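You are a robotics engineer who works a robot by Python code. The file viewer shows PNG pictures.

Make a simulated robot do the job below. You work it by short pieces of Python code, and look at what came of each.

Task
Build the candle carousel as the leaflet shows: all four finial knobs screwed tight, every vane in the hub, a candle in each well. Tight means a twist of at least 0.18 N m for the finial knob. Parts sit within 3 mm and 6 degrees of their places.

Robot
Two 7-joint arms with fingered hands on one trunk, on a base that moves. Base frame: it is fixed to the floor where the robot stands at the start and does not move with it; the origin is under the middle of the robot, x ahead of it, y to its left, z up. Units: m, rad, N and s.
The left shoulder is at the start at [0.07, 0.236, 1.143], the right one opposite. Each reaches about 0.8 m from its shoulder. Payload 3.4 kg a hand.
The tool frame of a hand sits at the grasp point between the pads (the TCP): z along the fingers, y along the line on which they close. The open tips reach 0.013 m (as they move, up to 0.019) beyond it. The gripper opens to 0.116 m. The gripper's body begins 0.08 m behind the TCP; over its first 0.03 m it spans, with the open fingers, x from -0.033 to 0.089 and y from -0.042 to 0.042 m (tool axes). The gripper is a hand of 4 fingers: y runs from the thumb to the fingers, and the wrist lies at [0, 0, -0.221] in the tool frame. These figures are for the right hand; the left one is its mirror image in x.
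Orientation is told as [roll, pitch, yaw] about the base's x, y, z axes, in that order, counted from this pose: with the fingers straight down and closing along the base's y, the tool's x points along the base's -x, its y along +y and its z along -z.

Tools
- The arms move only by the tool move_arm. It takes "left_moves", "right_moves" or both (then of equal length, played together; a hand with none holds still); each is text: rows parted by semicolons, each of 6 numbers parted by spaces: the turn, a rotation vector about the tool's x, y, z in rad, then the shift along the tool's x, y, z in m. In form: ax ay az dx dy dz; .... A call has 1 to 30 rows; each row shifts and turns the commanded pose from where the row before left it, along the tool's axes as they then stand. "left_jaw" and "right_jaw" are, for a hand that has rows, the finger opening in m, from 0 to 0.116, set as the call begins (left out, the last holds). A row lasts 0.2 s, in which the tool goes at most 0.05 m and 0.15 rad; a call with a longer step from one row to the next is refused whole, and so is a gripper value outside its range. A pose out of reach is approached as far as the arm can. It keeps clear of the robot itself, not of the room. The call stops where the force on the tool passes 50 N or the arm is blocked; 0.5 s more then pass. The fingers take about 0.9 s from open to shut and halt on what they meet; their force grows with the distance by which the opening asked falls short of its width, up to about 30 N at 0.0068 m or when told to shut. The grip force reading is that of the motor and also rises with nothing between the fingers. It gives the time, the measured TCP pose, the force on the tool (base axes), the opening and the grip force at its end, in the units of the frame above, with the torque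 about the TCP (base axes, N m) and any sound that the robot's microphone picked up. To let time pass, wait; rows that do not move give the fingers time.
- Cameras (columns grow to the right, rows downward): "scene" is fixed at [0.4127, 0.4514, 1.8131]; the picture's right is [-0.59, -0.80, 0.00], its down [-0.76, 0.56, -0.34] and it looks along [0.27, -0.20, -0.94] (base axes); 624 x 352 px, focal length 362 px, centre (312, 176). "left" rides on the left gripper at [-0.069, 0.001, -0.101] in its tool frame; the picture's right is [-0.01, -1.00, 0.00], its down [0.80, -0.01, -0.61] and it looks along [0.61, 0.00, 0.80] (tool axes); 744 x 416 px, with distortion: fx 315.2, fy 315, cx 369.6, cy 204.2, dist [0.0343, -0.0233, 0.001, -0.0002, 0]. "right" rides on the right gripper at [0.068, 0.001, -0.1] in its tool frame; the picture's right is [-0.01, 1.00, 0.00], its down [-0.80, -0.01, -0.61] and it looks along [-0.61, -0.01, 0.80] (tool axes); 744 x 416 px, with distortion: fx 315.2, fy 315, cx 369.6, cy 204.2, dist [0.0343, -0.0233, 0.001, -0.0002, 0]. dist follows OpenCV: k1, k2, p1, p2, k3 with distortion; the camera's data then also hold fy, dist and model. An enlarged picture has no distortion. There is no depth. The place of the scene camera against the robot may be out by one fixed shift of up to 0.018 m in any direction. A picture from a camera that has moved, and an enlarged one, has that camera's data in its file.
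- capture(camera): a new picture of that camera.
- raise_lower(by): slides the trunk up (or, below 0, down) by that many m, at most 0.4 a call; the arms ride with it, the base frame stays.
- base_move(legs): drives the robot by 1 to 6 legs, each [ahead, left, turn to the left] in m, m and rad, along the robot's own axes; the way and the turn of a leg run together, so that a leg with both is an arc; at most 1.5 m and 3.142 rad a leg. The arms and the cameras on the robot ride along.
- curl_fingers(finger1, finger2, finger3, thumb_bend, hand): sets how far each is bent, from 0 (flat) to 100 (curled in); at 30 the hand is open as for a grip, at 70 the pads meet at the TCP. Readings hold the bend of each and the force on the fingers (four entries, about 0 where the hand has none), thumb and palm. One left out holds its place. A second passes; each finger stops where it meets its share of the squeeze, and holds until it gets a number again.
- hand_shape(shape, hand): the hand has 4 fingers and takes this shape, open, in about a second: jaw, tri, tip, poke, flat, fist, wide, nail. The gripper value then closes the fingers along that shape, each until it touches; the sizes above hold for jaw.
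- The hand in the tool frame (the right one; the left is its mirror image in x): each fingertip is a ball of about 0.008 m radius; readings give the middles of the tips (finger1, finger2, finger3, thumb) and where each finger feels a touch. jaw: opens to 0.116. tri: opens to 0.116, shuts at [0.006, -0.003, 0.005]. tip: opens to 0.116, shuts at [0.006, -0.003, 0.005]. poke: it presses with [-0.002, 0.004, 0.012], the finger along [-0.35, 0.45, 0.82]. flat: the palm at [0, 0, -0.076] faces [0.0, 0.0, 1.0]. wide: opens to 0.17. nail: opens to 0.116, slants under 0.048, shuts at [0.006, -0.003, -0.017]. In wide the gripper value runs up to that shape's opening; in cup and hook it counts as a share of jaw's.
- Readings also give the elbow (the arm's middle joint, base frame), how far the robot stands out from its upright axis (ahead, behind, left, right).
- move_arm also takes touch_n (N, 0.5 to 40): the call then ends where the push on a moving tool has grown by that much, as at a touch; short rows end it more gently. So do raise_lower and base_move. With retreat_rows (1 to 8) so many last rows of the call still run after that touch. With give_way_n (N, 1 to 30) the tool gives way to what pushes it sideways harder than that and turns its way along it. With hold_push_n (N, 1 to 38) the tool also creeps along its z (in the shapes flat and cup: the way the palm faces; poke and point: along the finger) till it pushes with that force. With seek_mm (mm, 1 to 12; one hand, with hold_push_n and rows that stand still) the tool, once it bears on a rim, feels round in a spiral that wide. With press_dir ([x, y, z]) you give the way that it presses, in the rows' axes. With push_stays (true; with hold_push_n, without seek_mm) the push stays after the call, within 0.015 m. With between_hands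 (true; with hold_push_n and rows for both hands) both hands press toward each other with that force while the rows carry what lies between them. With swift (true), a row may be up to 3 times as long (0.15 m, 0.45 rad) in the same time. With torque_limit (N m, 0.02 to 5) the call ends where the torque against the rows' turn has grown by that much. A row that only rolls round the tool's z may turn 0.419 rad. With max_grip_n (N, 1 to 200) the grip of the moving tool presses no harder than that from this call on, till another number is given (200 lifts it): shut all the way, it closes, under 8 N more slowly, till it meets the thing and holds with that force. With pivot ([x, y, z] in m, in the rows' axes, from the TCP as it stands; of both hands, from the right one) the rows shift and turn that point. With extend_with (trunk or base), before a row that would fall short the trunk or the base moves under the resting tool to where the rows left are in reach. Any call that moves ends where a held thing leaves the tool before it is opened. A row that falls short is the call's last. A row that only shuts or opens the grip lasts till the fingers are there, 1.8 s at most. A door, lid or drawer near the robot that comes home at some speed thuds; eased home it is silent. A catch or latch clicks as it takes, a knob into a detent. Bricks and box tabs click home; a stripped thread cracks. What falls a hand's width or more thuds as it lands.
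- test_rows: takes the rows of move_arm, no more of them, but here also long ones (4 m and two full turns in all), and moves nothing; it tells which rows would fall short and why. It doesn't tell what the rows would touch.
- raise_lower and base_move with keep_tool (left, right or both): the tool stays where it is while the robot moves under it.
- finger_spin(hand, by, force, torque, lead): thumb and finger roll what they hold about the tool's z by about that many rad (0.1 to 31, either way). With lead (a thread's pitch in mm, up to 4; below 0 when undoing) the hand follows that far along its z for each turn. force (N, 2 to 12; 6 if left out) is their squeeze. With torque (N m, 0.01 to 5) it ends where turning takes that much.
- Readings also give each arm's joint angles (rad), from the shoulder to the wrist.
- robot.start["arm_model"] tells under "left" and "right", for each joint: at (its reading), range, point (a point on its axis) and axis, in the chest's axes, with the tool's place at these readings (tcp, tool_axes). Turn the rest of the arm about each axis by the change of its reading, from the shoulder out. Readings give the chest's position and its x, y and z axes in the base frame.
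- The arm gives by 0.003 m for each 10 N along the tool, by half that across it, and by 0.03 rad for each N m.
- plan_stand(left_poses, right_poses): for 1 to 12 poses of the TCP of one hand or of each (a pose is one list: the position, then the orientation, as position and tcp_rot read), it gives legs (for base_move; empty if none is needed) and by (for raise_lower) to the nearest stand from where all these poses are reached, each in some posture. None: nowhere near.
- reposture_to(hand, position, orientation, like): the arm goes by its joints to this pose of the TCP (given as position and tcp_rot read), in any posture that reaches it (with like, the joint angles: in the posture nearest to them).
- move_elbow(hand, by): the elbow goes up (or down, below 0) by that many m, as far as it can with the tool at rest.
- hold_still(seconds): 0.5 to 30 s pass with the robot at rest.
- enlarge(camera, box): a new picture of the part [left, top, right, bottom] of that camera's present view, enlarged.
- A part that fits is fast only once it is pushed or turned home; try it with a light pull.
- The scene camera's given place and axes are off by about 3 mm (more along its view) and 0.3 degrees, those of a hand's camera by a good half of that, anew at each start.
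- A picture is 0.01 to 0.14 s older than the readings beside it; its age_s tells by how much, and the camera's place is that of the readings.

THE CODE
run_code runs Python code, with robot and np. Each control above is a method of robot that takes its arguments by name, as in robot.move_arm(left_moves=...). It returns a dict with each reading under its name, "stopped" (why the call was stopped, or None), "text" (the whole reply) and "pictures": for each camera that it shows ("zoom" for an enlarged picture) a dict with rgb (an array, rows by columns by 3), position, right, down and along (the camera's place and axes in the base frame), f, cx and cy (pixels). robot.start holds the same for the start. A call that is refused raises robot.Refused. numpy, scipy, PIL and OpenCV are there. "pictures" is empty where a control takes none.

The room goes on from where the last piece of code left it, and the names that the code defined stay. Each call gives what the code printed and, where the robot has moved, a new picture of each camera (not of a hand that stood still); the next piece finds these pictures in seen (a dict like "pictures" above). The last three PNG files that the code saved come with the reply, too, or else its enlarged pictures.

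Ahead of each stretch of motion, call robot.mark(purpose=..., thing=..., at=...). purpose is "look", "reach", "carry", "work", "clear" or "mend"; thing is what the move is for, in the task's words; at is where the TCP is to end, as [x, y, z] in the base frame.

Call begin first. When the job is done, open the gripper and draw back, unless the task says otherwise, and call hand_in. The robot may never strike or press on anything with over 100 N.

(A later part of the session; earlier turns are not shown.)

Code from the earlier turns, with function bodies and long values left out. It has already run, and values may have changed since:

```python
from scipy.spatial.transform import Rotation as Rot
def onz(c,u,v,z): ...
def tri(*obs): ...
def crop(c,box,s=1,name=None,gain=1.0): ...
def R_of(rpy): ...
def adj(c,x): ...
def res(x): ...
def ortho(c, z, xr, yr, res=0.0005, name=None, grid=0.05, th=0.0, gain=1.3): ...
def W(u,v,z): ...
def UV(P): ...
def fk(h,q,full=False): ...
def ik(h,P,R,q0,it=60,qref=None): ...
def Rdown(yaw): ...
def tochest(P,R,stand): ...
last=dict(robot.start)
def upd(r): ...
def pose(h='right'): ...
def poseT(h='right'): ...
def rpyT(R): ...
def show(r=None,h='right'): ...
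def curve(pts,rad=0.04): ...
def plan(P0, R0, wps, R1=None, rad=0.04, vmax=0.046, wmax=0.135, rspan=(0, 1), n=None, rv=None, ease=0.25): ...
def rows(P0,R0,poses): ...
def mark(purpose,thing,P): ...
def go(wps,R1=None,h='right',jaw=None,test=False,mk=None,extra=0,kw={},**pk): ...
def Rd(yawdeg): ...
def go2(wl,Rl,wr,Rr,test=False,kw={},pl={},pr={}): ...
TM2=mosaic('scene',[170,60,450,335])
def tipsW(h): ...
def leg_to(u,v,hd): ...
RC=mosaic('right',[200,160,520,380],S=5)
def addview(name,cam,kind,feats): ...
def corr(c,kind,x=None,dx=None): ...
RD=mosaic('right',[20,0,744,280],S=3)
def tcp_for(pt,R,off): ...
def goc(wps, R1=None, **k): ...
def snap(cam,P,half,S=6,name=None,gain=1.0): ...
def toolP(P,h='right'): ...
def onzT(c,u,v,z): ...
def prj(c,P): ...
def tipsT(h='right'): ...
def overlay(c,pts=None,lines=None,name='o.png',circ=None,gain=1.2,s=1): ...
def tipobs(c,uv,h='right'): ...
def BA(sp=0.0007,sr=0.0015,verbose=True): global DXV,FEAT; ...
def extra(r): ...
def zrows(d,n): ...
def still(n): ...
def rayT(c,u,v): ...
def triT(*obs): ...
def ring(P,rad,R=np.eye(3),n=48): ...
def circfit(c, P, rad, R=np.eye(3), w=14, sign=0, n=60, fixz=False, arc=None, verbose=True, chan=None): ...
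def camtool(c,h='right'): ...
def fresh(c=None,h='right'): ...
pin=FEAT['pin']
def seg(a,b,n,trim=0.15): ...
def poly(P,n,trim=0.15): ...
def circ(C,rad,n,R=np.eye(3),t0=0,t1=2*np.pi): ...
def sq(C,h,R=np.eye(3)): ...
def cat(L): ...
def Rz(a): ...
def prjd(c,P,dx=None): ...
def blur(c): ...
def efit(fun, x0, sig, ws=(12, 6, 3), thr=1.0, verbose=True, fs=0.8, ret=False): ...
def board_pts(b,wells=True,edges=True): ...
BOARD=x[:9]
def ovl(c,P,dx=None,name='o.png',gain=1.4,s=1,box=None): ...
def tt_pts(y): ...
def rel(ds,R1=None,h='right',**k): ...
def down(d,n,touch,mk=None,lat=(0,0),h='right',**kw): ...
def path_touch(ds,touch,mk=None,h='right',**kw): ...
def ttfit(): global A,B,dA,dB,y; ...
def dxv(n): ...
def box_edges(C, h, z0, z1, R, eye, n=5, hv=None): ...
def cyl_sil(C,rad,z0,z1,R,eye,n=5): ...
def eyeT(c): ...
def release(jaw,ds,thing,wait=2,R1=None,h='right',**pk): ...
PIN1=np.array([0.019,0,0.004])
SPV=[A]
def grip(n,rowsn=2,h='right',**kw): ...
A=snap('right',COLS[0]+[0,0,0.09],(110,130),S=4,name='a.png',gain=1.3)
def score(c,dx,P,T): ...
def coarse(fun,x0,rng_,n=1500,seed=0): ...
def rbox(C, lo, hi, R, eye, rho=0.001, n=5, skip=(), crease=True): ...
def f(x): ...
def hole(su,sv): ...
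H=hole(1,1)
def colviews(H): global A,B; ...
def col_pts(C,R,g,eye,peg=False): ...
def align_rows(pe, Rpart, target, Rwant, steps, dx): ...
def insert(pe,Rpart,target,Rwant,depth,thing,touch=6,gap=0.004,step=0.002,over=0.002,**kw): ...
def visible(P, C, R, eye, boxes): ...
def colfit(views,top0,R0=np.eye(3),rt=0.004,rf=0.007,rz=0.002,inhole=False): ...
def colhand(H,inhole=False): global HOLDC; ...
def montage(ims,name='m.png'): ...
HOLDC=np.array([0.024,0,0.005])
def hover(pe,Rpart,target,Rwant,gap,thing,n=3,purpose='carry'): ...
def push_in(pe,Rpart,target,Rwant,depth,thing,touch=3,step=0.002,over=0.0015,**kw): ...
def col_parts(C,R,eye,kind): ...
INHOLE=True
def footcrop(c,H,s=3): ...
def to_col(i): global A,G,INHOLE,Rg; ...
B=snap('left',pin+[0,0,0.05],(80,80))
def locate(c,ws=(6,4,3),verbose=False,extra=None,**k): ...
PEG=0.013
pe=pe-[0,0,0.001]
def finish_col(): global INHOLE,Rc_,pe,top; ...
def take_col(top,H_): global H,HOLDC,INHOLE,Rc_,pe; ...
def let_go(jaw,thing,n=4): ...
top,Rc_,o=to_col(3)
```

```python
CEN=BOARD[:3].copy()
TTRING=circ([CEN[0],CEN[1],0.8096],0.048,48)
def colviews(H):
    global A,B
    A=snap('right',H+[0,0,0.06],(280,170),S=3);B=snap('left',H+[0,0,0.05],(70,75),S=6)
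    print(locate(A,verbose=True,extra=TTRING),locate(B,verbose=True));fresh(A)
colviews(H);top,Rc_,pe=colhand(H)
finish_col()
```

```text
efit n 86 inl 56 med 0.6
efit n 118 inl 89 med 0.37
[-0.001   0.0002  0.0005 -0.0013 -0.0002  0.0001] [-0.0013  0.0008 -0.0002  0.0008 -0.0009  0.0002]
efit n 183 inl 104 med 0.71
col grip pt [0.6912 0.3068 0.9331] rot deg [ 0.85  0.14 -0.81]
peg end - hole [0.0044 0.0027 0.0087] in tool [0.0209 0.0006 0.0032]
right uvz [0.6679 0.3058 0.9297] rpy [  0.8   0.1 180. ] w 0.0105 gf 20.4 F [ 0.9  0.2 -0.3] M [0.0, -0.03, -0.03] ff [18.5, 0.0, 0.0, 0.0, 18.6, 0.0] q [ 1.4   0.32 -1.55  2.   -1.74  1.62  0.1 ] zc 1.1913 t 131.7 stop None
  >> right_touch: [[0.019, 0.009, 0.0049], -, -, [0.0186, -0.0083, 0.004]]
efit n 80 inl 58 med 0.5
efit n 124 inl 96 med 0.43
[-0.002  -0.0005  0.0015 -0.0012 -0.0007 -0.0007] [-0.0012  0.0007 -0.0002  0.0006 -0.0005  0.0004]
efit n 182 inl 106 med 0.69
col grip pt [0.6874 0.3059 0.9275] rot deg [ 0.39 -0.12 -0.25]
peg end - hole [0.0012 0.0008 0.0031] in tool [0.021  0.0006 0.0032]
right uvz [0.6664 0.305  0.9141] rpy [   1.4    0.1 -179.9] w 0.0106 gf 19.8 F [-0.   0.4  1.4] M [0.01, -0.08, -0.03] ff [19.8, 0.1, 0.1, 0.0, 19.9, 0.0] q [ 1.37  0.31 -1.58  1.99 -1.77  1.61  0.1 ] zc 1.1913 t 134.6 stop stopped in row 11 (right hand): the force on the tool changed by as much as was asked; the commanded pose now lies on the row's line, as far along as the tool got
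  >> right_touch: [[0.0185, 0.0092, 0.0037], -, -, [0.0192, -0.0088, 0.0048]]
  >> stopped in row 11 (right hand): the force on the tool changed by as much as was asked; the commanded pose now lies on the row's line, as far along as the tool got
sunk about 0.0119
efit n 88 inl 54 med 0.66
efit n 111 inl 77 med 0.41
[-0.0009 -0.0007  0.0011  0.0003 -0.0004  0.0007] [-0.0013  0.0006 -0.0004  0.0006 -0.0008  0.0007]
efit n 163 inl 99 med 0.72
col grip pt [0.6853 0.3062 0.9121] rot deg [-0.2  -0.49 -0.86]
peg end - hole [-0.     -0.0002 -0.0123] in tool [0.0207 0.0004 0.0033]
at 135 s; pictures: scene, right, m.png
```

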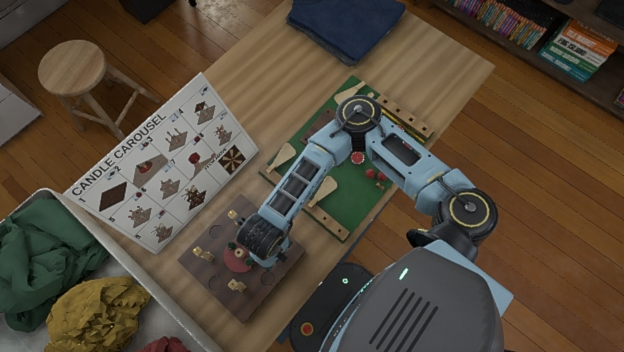

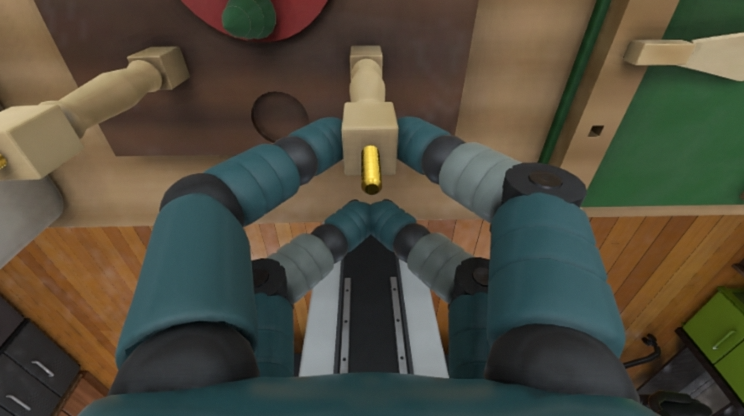

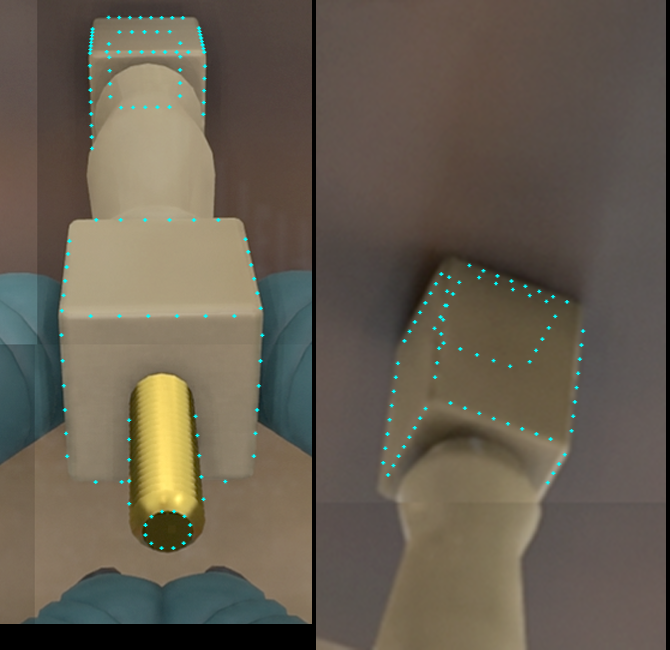

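```python
def plate_pts(C,R,hp,eye=None,th=0.008):
    # C: middle of the top face
    L=[poly(sq(C,hp,R),22,0.03)]
    for su in(1,-1):
        for sv in(1,-1):L.append(circ(C+R@[su*.06,sv*.06,0],PLH,10,R))
    L+=[circ(C+R@[0,0,BUSH[1]],BUSH[0],24,R),circ(C+R@[0,0,BUSH[1]],BUSH[2],12,R)]
    if eye is not None:
        e=R.T@(eye-C);K=sq(C-R@[0,0,th],hp,R);N=np.array([[0,1],[-1,0],[0,-1],[1,0]])
        for i in range(4):
            if e[:2]@N[i]>hp+0.01:L.append(seg(K[i],K[(i+1)%4],16,0.03))
    return cat(L)
PLH=0.0035;BUSH=[0.012,0.018,0.0037]
def f(x):
    global PLH,BUSH
    PLH=x[5];BUSH=list(x[6:9])
    return [(c,dx,*plate_pts(x[:3],Rz(x[3]),x[4],eyeT(c),x[9])) for c,dx in((TM2,None),(RC,np.r_[x[10:13],dxv('RC')[3:]]),(RD,np.r_[x[13:16],dxv('RD')[3:]]))]
x,sd=efit(f,np.r_[0.7863,-0.0791,0.7965,np.radians(3.6),0.074,0.0035,0.012,0.018,0.0037,0.008,dxv('RC')[:3],dxv('RD')[:3]],[.001,.001,.001,.01,.002,.001,.001,.002,.001,.002]+[.0007]*6,ws=(8,5,3),ret=True);print(x,sd);f(x)
PL0=x[:3].copy();PLYAW=x[3];HP=x[4];PLT=x[9]
r=let_go(0.042,'column')
r=rel([[0,0,0.075]],mk=('clear','column'),vmax=0.035)
r=upd(robot.hand_shape(shape='wide',hand='right'));print(last['right_fingertips'])
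Rg=Rd(270+np.degrees(PLYAW));G=PL0+Rz(PLYAW)@[0,0.017,0]
r=goc([[0.74,0.15,0.985],[G[0],G[1],0.90],[G[0],G[1],0.84]],Rg,jaw=0.157,rspan=(0,0.8),mk=('reach','top plate'));print(last['right_fingertips'])
A=snap('right',PL0,(370,208),S=2,name='a.png',gain=1.3)
B=snap('left',pin+[0,0,0.06],(85,85));locate(B,verbose=True)
Sc=snap('scene',pin+[0,0,0.03],(70,70));locate(Sc,verbose=True)
ST=np.array([hole(a,b)+[0,0,0.14] for a,b in((1,1),(-1,1),(1,-1),(-1,-1))])
montage([ovl(B,ST,B['dx'],None),ovl(Sc,ST,Sc['dx'],None)])
```

```text
efit n 579 inl 567 med 0.15
[ 0.7863 -0.0793  0.7966  0.0646  0.0741  0.0036  0.014   0.0181  0.0042  0.     -0.0001 -0.0003 -0.     -0.0001 -0.0006  0.0001] [0.0002 0.0002 0.0005 0.0007 0.0001 0.0001 0.0001 0.0001 0.0001 0.0002 0.0004 0.0002 0.0004 0.0002 0.0002 0.0004]
right uvz [0.6663 0.305  0.9136] rpy [   1.4    0.  -179.9] w 0.0416 gf 0.1 F [ 0.1  0.4 -0.1] M [0.0, 0.0, 0.01] ff [0.0, 0.1, 0.0, 0.1, 0.0, 0.1] q [ 1.37  0.31 -1.58  1.99 -1.77  1.61  0.1 ] zc 1.1913 t 136.3 stop None
right uvz [0.6688 0.3033 0.9874] rpy [   1.4    0.  -179.9] w 0.0416 gf 0.1 F [-0.2  1.3  0. ] M [-0.02, -0.01, 0.01] ff [0.0, 0.0, 0.0, 0.1, 0.1, 0.1] q [ 1.48  0.3  -1.44  2.   -1.6   1.73  0.12] zc 1.1913 t 137.5 stop None
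[[0.0192, 0.0907, -0.0106], [-0.0191, 0.0925, -0.0124], [-0.0197, -0.0915, -0.0106], [0.0194, -0.0918, -0.0122]]
right uvz [ 0.7855 -0.0641  0.841 ] rpy [  0.1   0.1 -86. ] w 0.1592 gf 0.0 F [-0.3 -0.3 -0.2] M [-0.03, 0.01, 0.0] ff [0.1, 0.1, 0.1, 0.1, 0.0, 0.0] q [ 1.18  1.22 -1.48  1.72 -1.75  1.31 -2.69] zc 1.1911 t 143.1 stop None
[[0.0187, 0.0872, -0.0076], [-0.0186, 0.0865, -0.0078], [-0.0189, -0.0866, -0.0078], [0.0191, -0.0861, -0.0072]]
efit n 177 inl 131 med 0.42
efit n 221 inl 156 med 0.51
at 143 s; pictures: scene, right, a.png, m.png
```

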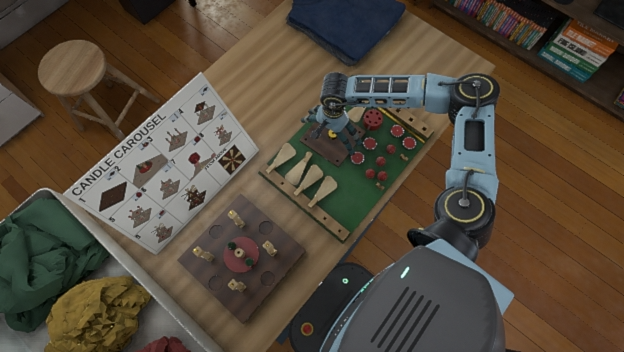

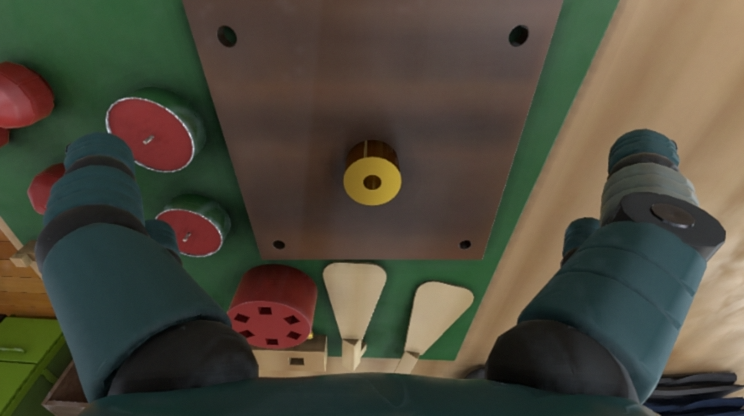

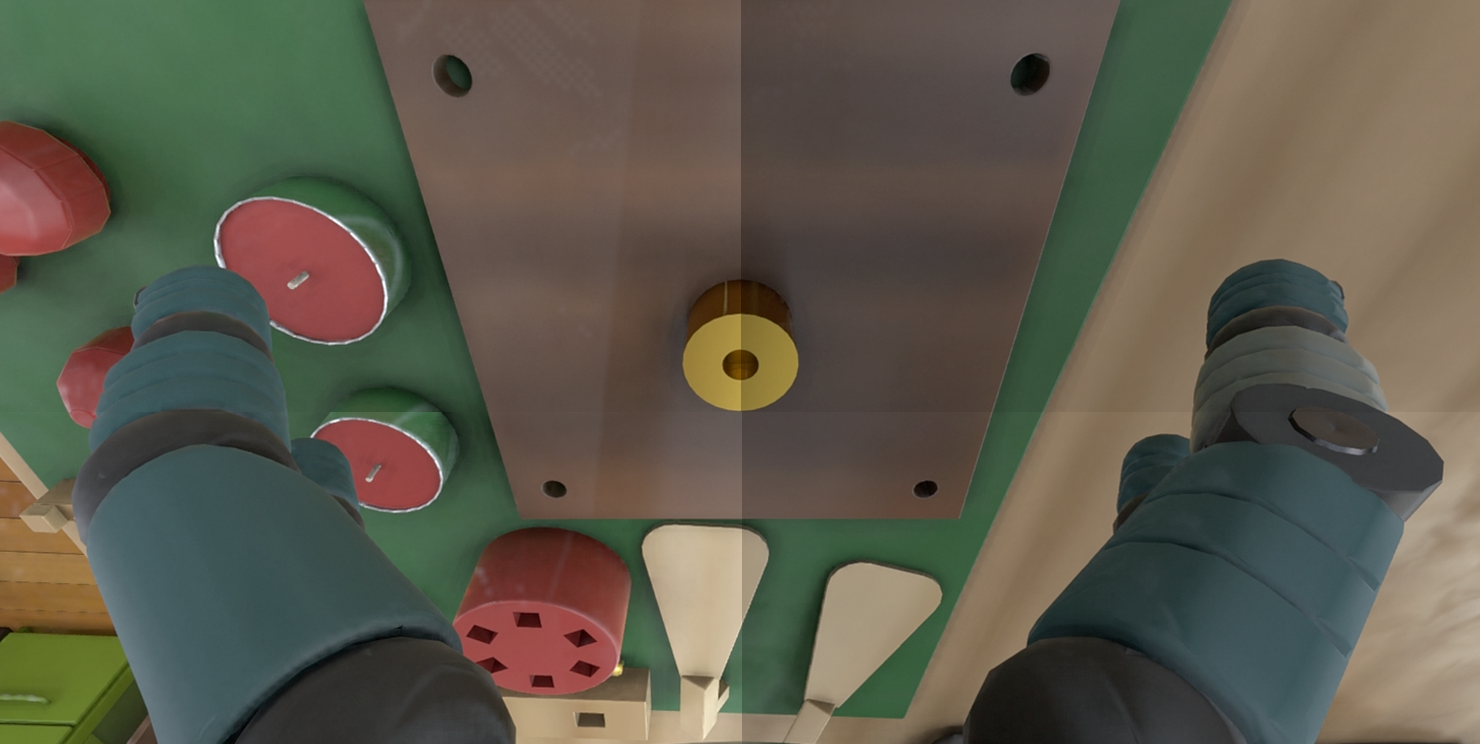

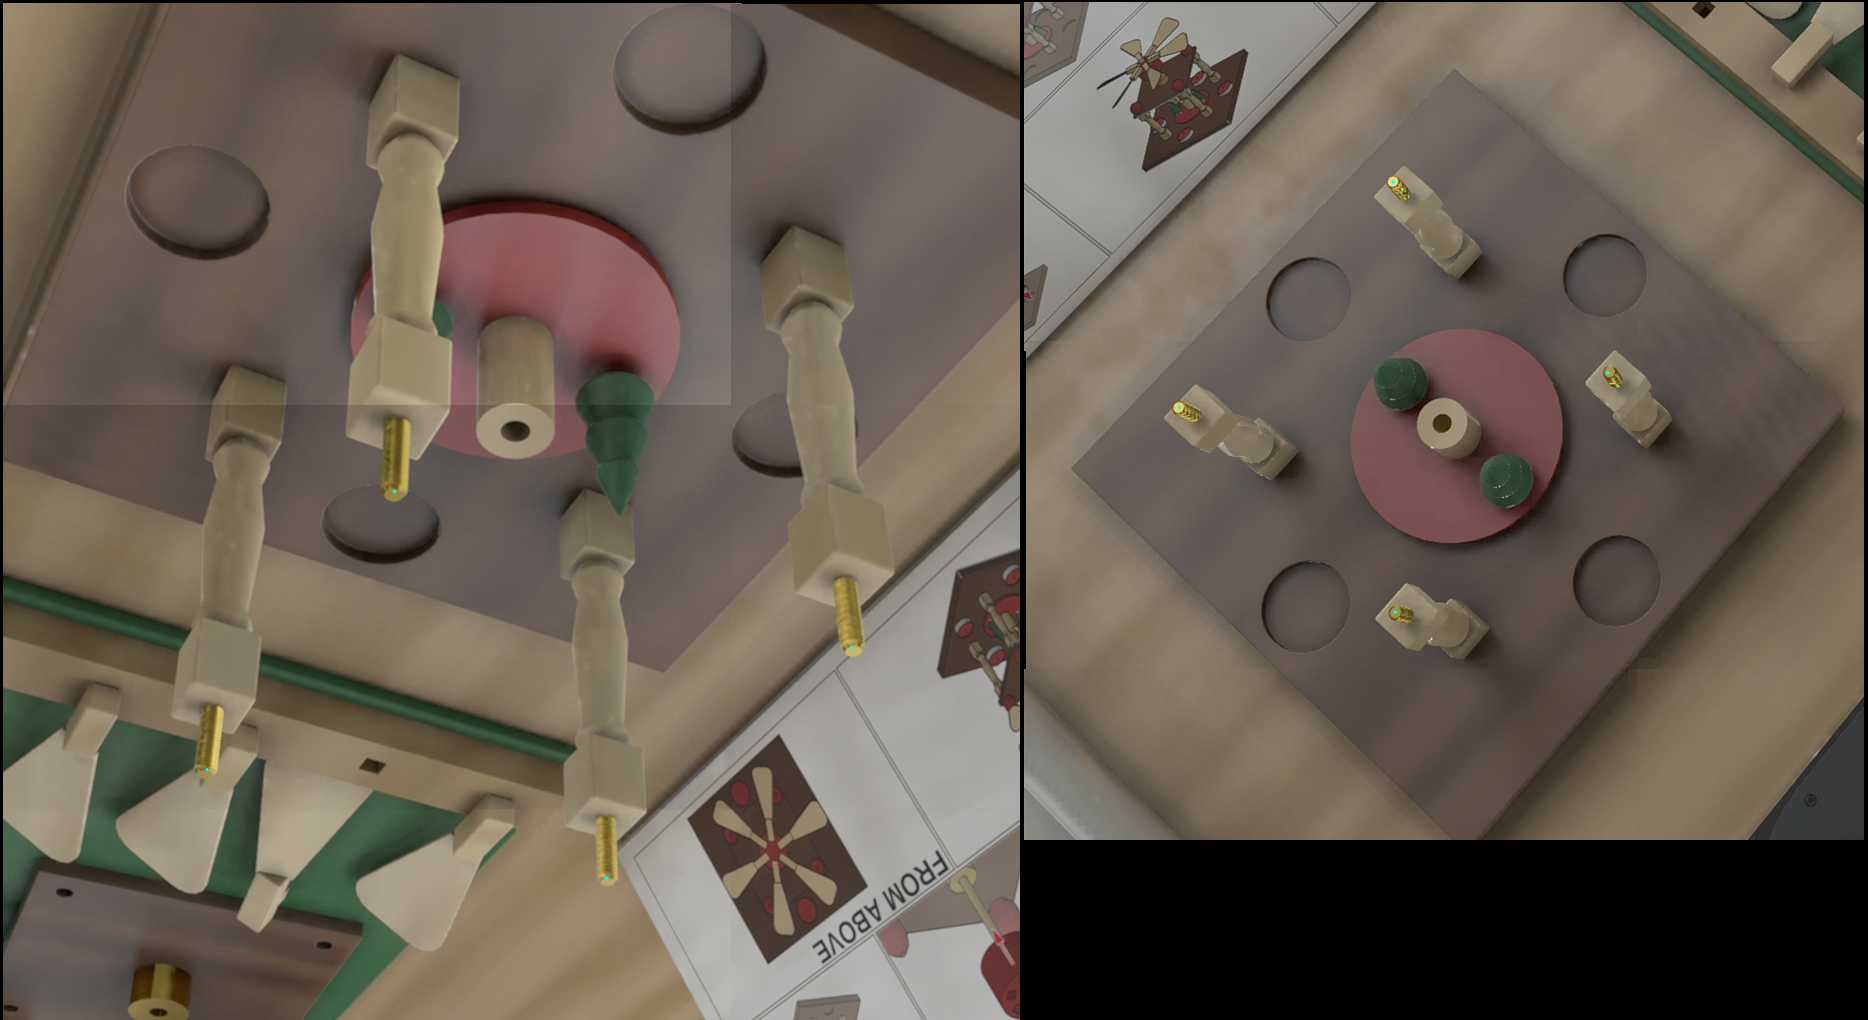

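```python
PLH=0.0036;BUSH=[0.014,0.018,0.0042];HP=0.074
def platefit(views,C0,R0,sp=(.003,.003,.003),sr=(.01,.01,.02),ws=(10,5,3),rng_=(.004,.004,.002),th=None):
    def f(x):
        R=Rot.from_rotvec(x[3:]).as_matrix()@R0;return [(c,c.get('dx'),*plate_pts(C0+x[:3],R,HP,eyeT(c) if th else None,th or 0)) for c in views]
    x=coarse(f,np.zeros(6),list(rng_)+[0,0,0],n=600)
    x,sd=efit(f,x,list(sp)+list(sr),ws=ws,ret=True);R=Rot.from_rotvec(x[3:]).as_matrix()@R0
    print('plate',C0+x[:3],np.degrees(Rot.from_matrix(R).as_rotvec()).round(2),'sd',sd);return C0+x[:3],R,f(x)
fresh(A);Cp,Rp,o=platefit([A],PL0,Rz(PLYAW));print('tool',toolP(Cp))
def candlefit(c,C0,z=None,rad=0.0187):
    f=lambda x:[(c,c.get('dx'),*circ(C0+x,rad,40))]
    x=coarse(f,np.zeros(3),(.004,.004,0),n=400);x=efit(f,x,[.003,.003,.0005],ws=(5,3));return C0+x
c4=candlefit(A,np.array([*FEAT['c4'][:2],Cp[2]+0.0078]));print(c4,toolP(c4))
c1=crop(RC,[560,540,780,680],s=4);c1['kind']='right';c1['dx']=np.r_[x[10:13],dxv('RC')[3:]]
K=sq(PL0,HP,Rz(PLYAW))[1]
montage([ovl(c1,np.array([K-[0,0,d] for d in(0,.006,.008,.010)]),c1['dx'],None,gain=2)])
```

```text
efit n 142 inl 127 med 0.2
plate [ 0.786  -0.0786  0.7975] [0.06 0.06 3.74] sd [0.0001 0.0001 0.0001 0.0015 0.0017 0.0012]
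tool [-0.0138  0.0015  0.0455]
efit n 38 inl 30 med 0.36
[ 0.6813 -0.0665  0.8054] [ 0.0056 -0.1022  0.0379]
at 143 s; pictures: m.png
```

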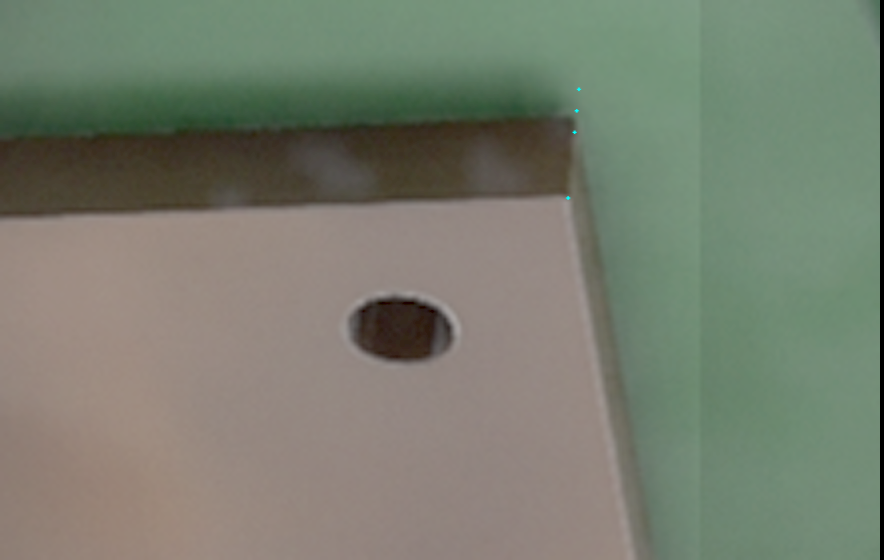

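```python
PLT=0.007
Rg=Rd(270+3.74);xc=(c4-Cp)@Rg[:,0];print(xc)
G=Cp+Rg@[xc,0.0012,0];G[2]=Cp[2]+0.016
r=goc([G+[0,0,0.012],G],Rg,jaw=0.154,vmax=0.012,rad=0.008,extra=1,mk=('reach','top plate'));print(last['right_fingertips'])
A=snap('right',PL0,(370,208),S=2,name='a.png',gain=1.3);fresh(A);Cp,Rp,o=platefit([A],Cp,Rz(PLYAW));print('tool',toolP(Cp))
```

```text
0.0188851084449002
right uvz [ 0.7868 -0.0568  0.8121] rpy [ -0.1   0.2 -86. ] w 0.1532 gf 0.0 F [-0.3 -0.1 -0.3] M [-0.01, -0.03, -0.01] ff [0.1, 0.0, 0.0, 0.0, 0.0, 0.0] q [ 1.16  1.16 -1.54  1.66 -1.78  1.24 -2.68] zc 1.193 t 144.5 stop None
[[0.0182, 0.0856, -0.0076], [-0.0187, 0.0849, -0.0069], [-0.0184, -0.0847, -0.0076], [0.0184, -0.0849, -0.0068]]
efit n 163 inl 143 med 0.3
plate [ 0.7867 -0.0773  0.7958] [0.04 0.14 3.75] sd [0.0001 0.0001 0.0001 0.0012 0.0014 0.0009]
tool [-0.0203 -0.0019  0.0155]
at 144 s; pictures: scene, right, a.png
```

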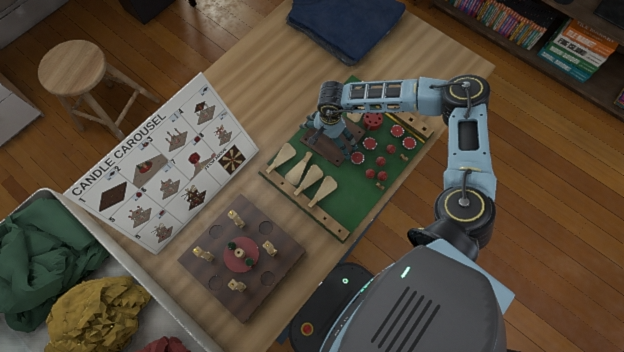

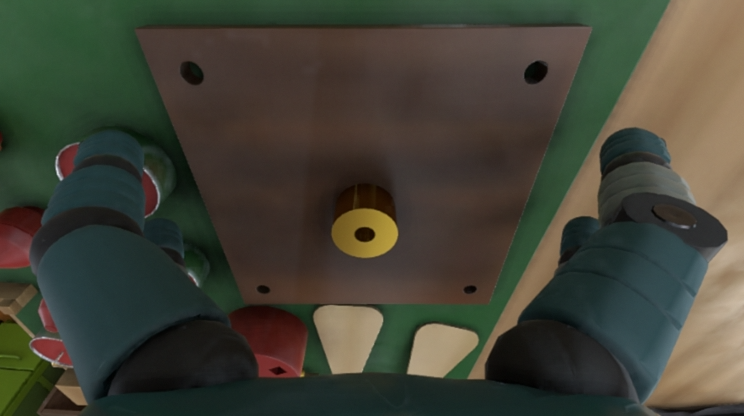

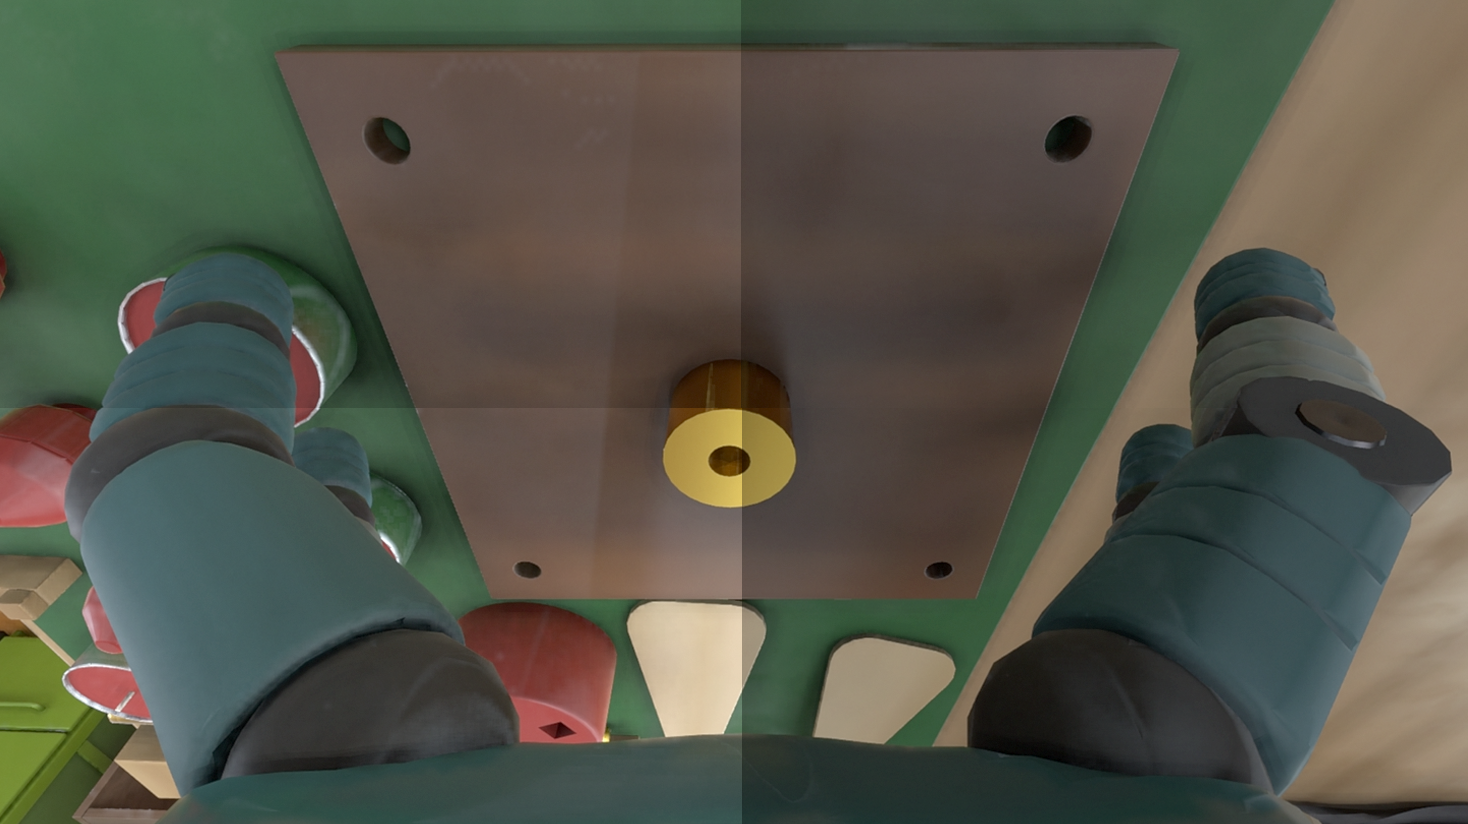

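```python
d=Rg@[-0.0012,-0.0002,0]
r=path_touch([[d[0],d[1],-z] for z in(0.002,0.006,0.010,0.014,0.017,0.019,0.021,0.023,0.025,0.027)],5,mk=('reach','top plate'));print(last['right_fingertips'])
A=snap('right',PL0,(370,208),S=2,name='a.png',gain=1.3);fresh(A);Cp,Rp,o=platefit([A],Cp,Rz(PLYAW));print('tool',toolP(Cp))
```

```text
right uvz [ 0.7876 -0.058   0.7995] rpy [ -0.2   0.  -86.2] w 0.1544 gf 0.1 F [ 0.6  0.1 -0.1] M [-0.07, 0.1, -0.04] ff [0.0, 0.0, 1.0, 0.1, 0.0, 0.0] q [ 1.13  1.14 -1.55  1.64 -1.78  1.21 -2.68] zc 1.1929 t 146.2 stop stopped in row 6 (right hand): the force on the tool changed by as much as was asked; the commanded pose now lies on the row's line, as far along as the tool got
  >> right_touch: [-, -, [-0.0148, -0.0945, -0.0032], -]
  >> stopped in row 6 (right hand): the force on the tool changed by as much as was asked; the commanded pose now lies on the row's line, as far along as the tool got
[[0.0182, 0.0856, -0.0076], [-0.0187, 0.0849, -0.0069], [-0.0194, -0.0867, -0.0079], [0.0184, -0.0849, -0.0068]]
efit n 163 inl 142 med 0.29
plate [ 0.7858 -0.0788  0.7966] [-0.05  0.08  3.69] sd [0.0001 0.0001 0.0001 0.001  0.0012 0.0009]
tool [-0.0195 -0.0017  0.003 ]
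at 146 s; pictures: scene, right, a.png
```

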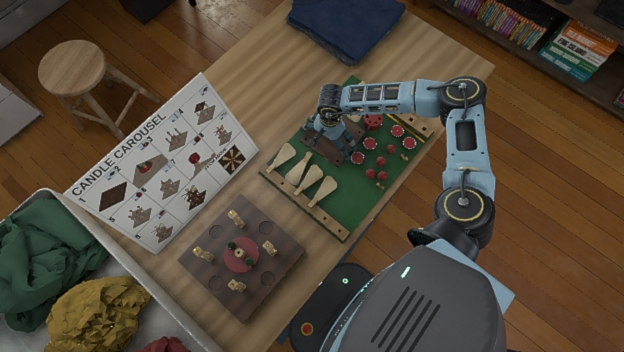

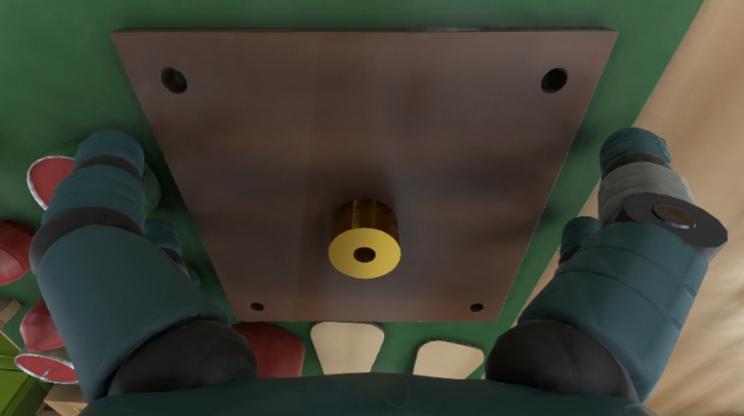

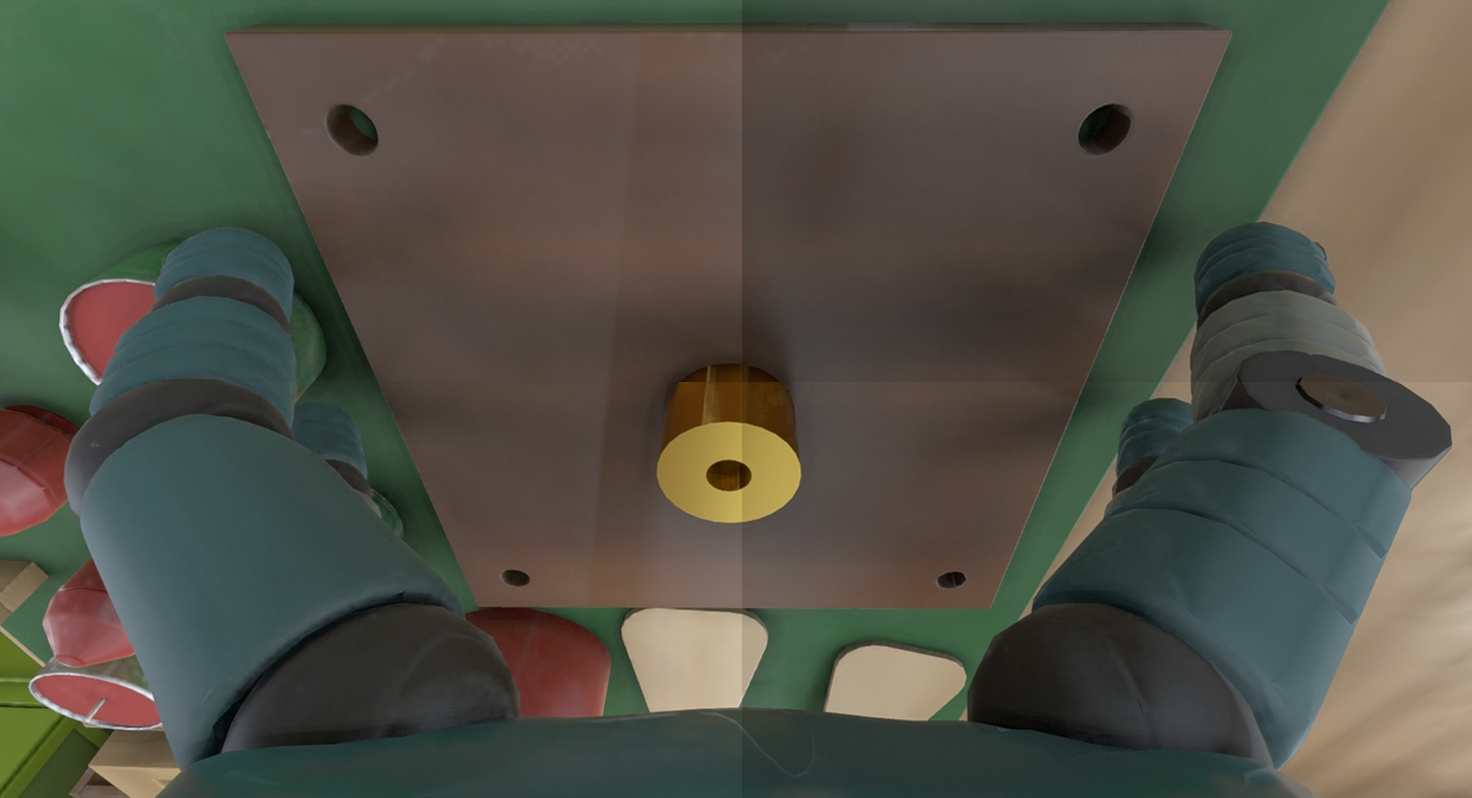

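```python
Y=Rg[:,1]
ds=[Y*0.001+[0,0,0.0015],Y*0.004+[0,0,0.001],Y*0.004+[0,0,-0.001],Y*0.004+[0,0,-0.0025],Y*0.002+[0,0,-0.003],Y*-0.001+[0,0,-0.003],Y*-0.002+[0,0,-0.004],Y*-0.002+[0,0,-0.006],Y*-0.001+[0,0,-0.008],Y*-0.001+[0,0,-0.010],Y*-0.001+[0,0,-0.012],Y*-0.001+[0,0,-0.014]]
r=path_touch(ds,5,mk=('mend','top plate'));print(last['right_fingertips'])
A=snap('right',PL0,(370,208),S=2,name='a.png',gain=1.3);fresh(A);Cp,Rp,o=platefit([A],Cp,Rz(PLYAW));print('tool',toolP(Cp))
```

```text
right uvz [ 0.7903 -0.0579  0.7996] rpy [ -0.6  -0.1 -86.7] w 0.153 gf 0.1 F [0.6 0.6 1.6] M [-0.1, 0.16, 0.0] ff [0.0, 0.0, 1.7, 0.1, 0.1, 0.0] q [ 1.14  1.13 -1.55  1.62 -1.78  1.22 -2.68] zc 1.1929 t 148.1 stop stopped in row 7 (right hand): the force on the tool changed by as much as was asked; the commanded pose now lies on the row's line, as far along as the tool got
  >> right_touch: [-, -, [-0.0142, -0.091, -0.0031], -]
  >> stopped in row 7 (right hand): the force on the tool changed by as much as was asked; the commanded pose now lies on the row's line, as far along as the tool got
[[0.0182, 0.0856, -0.0076], [-0.0187, 0.0849, -0.0069], [-0.0182, -0.0836, -0.0064], [0.0184, -0.0849, -0.0068]]
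efit n 163 inl 142 med 0.31
plate [ 0.7861 -0.0781  0.7959] [0.02 0.01 3.77] sd [0.0001 0.0001 0.0001 0.001  0.0012 0.0008]
tool [-0.0193 -0.004   0.0037]
at 148 s; pictures: scene, a.png
```

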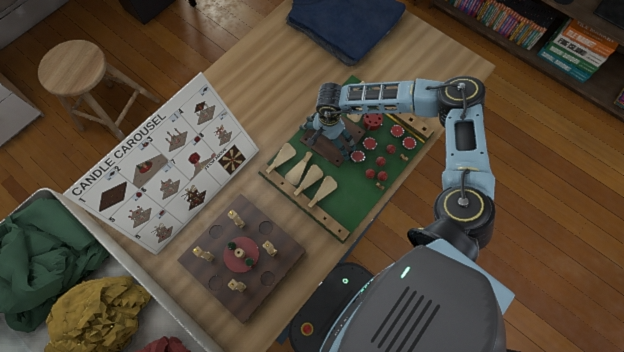

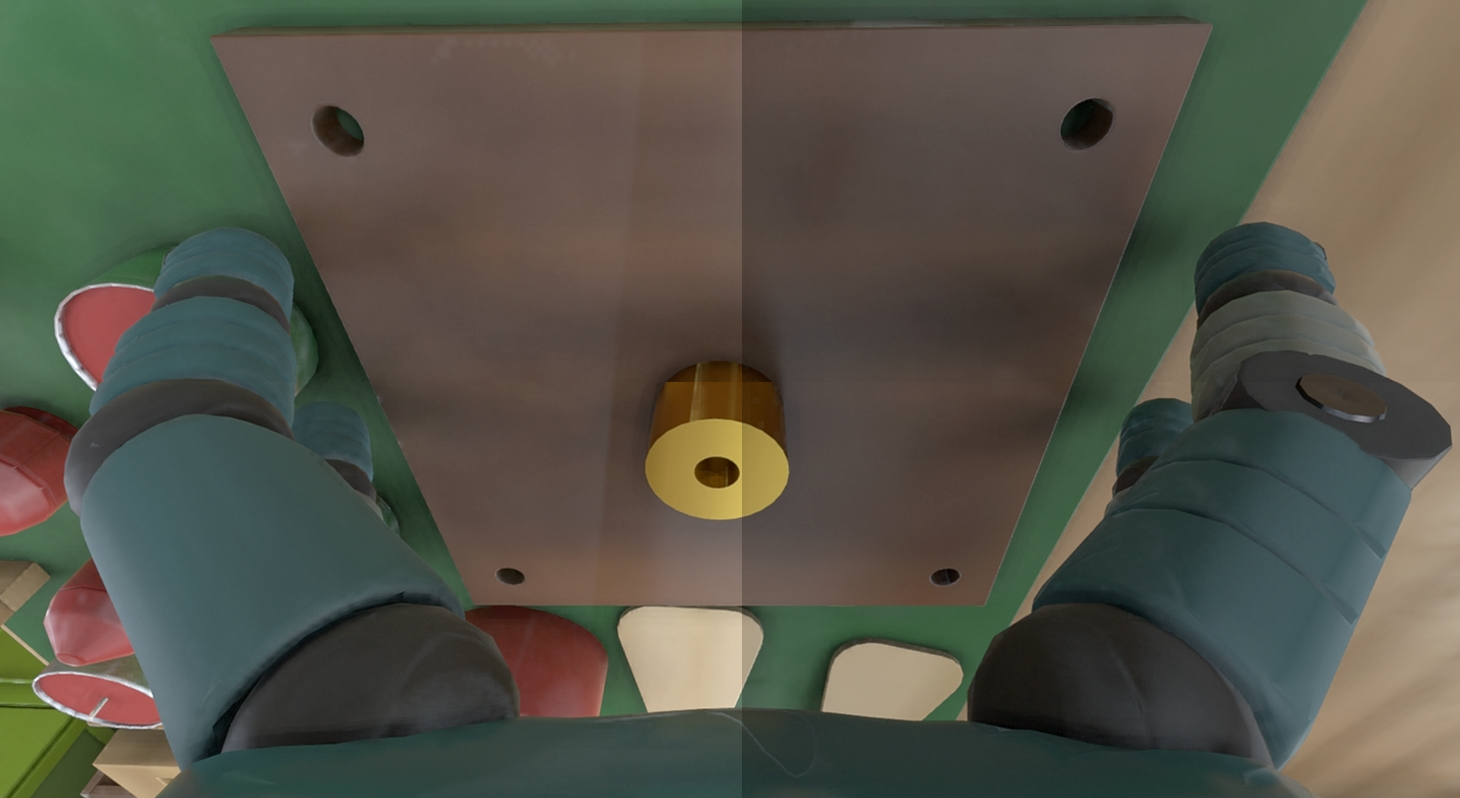

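```python
ds=[Y*0+[0,0,0.004],Y*0.002+[0,0,0.005],Y*0.006+[0,0,0.004],Y*0.006+[0,0,0.001],Y*0.006+[0,0,-0.0015],Y*0.006+[0,0,-0.002],Y*0.003+[0,0,-0.002],Y*-0.001+[0,0,-0.0025],Y*-0.004+[0,0,-0.003],Y*-0.0045+[0,0,-0.003],Y*-0.003+[0,0,-0.003]]
P0,R0=poseT();mark('mend','top plate',P0+ds[-1])
r=upd(robot.move_arm(right_moves=rows(P0,R0,[(P0+np.array(d),Rg) for d in ds])));show();extra(r);print(last['right_fingertips'])
A=snap('right',PL0,(370,208),S=2,name='a.png',gain=1.3);fresh(A);Cp,Rp,o=platefit([A],Cp,Rz(PLYAW));print('tool',toolP(Cp))
Sc=snap('scene',[0.69,-0.07,0.80],(30,25),name='c.png',gain=1.4)
```

```text
right uvz [ 0.7865 -0.0572  0.796 ] rpy [  0.5   0.2 -86.3] w 0.1536 gf 0.0 F [ 0.7  1.1 -0.7] M [-0.01, 0.02, 0.01] ff [0.1, 0.1, 0.1, 0.1, 0.1, 0.0] q [ 1.12  1.15 -1.55  1.65 -1.79  1.19 -2.68] zc 1.193 t 150.8 stop None
[[0.0182, 0.0856, -0.0076], [-0.0187, 0.0849, -0.0069], [-0.0189, -0.0861, -0.0078], [0.0184, -0.0849, -0.0068]]
efit n 164 inl 137 med 0.29
plate [ 0.7861 -0.077   0.7963] [ 0.03 -0.04  3.69] sd [0.0001 0.0001 0.0001 0.001  0.0012 0.0008]
tool [-0.02   -0.0015 -0.0003]
at 151 s; pictures: scene, right, a.png, c.png
```

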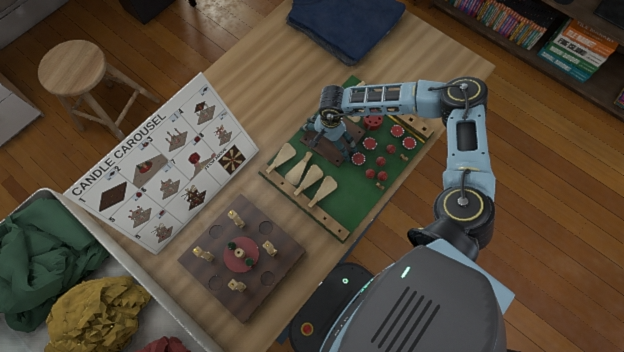

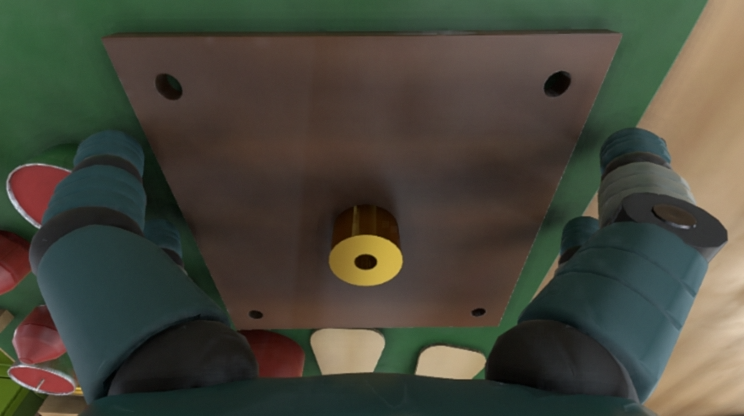

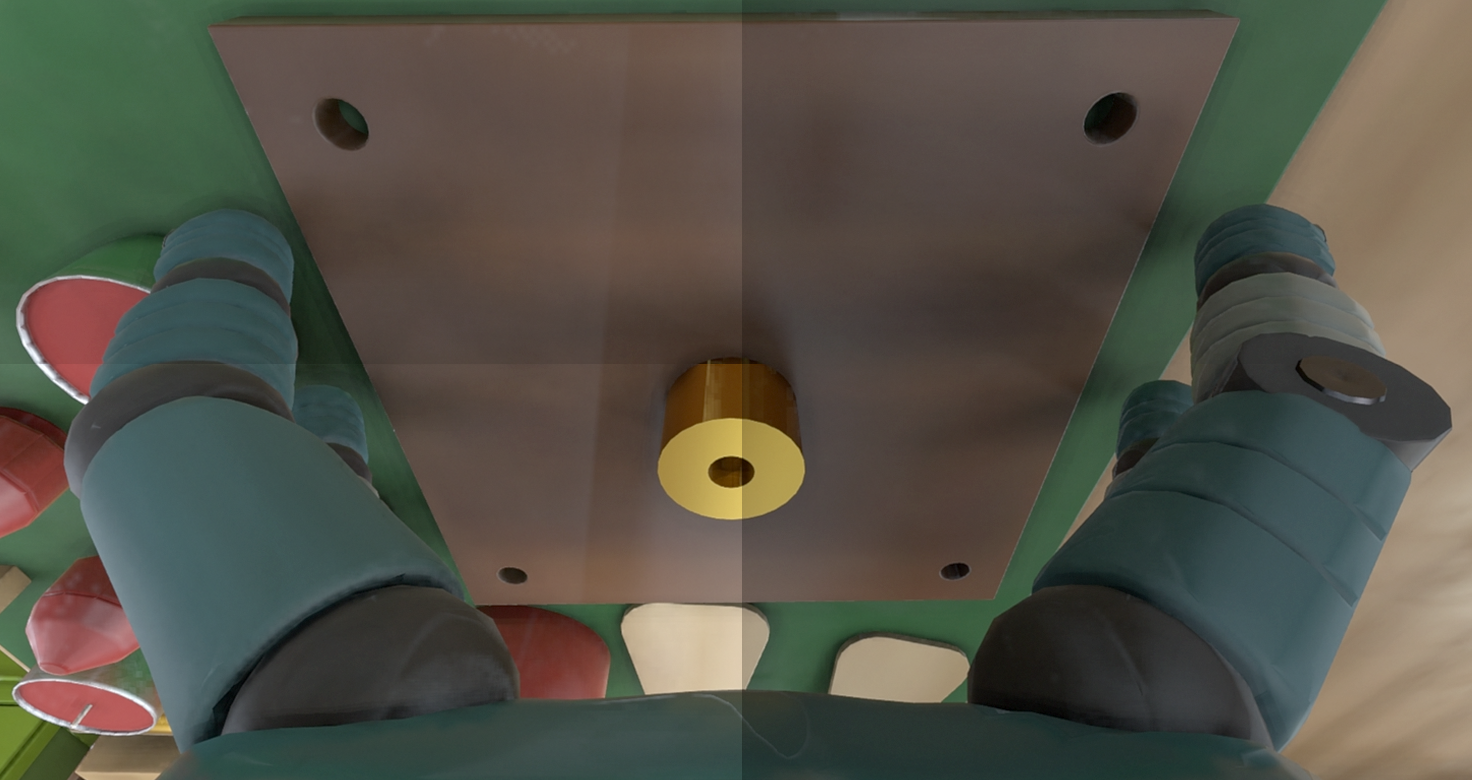

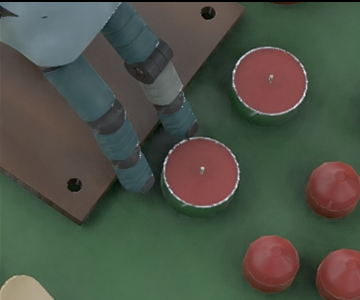

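```python
P0,R0=poseT();d=Y*-0.0008
ps=[(P0+d+[0,0,-z],Rg) for z in(0.002,0.004,0.0055,0.007,0.0085,0.010,0.0115,0.013)]
mark('reach','top plate',ps[-3][0]);r=upd(robot.move_arm(right_moves=rows(P0,R0,ps),touch_n=5));show();extra(r);print(last['right_fingertips'])
if poseT()[0][2]<0.7915:
    r=grip(20,rowsn=6)
A=snap('right',PL0,(370,208),S=2,name='a.png',gain=1.3);fresh(A);Cp,Rp,o=platefit([A],Cp,Rz(PLYAW));print('tool',toolP(Cp))
```

```text
right uvz [ 0.7858 -0.059   0.7885] rpy [  0.1  -0.2 -86.2] w 0.1548 gf 0.1 F [-1.2  0.8  2. ] M [-0.05, 0.0, -0.04] ff [0.3, 0.9, 1.8, 0.1, 0.0, 0.0] q [ 1.11  1.13 -1.55  1.62 -1.8   1.18 -2.68] zc 1.193 t 153.0 stop stopped in row 8 (right hand): the force on the tool changed by as much as was asked; the commanded pose now lies on the row's line, as far along as the tool got
  >> right_touch: [-, [-0.0196, 0.0833, -0.0007], [-0.0185, -0.0816, -0.0014], -]
  >> stopped in row 8 (right hand): the force on the tool changed by as much as was asked; the commanded pose now lies on the row's line, as far along as the tool got
[[0.019, 0.0858, -0.007], [-0.0191, 0.0836, -0.0069], [-0.0188, -0.0843, -0.0066], [0.0187, -0.0872, -0.0085]]
right uvz [ 0.787  -0.0583  0.7892] rpy [  0.2  -0.1 -86.2] w 0.15 gf 5.1 F [-0.7 -0.2  6.2] M [0.02, -0.02, -0.03] ff [4.0, 2.7, 3.7, 0.0, 2.9, 0.0] q [ 1.11  1.14 -1.55  1.62 -1.8   1.18 -2.68] zc 1.193 t 156.4 stop None
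  >> right_mean force: [-0.25, -0.24, 7.1]
  >> right_touch: [[0.0191, 0.0757, -0.0034], [-0.0195, 0.0765, -0.0021], [-0.0189, -0.077, -0.0044], [0.0182, -0.0782, -0.0033]]
[[0.019, 0.0809, -0.005], [-0.0182, 0.0811, -0.0048], [-0.0183, -0.082, -0.0058], [0.0176, -0.0817, -0.0052]]
efit n 138 inl 115 med 0.31
plate [ 0.7871 -0.0771  0.7962] [0.09 0.03 3.54] sd [0.0001 0.0001 0.0001 0.0009 0.0012 0.001 ]
tool [-0.0193  0.0002 -0.0062]
at 156 s; pictures: scene, right, a.png
```

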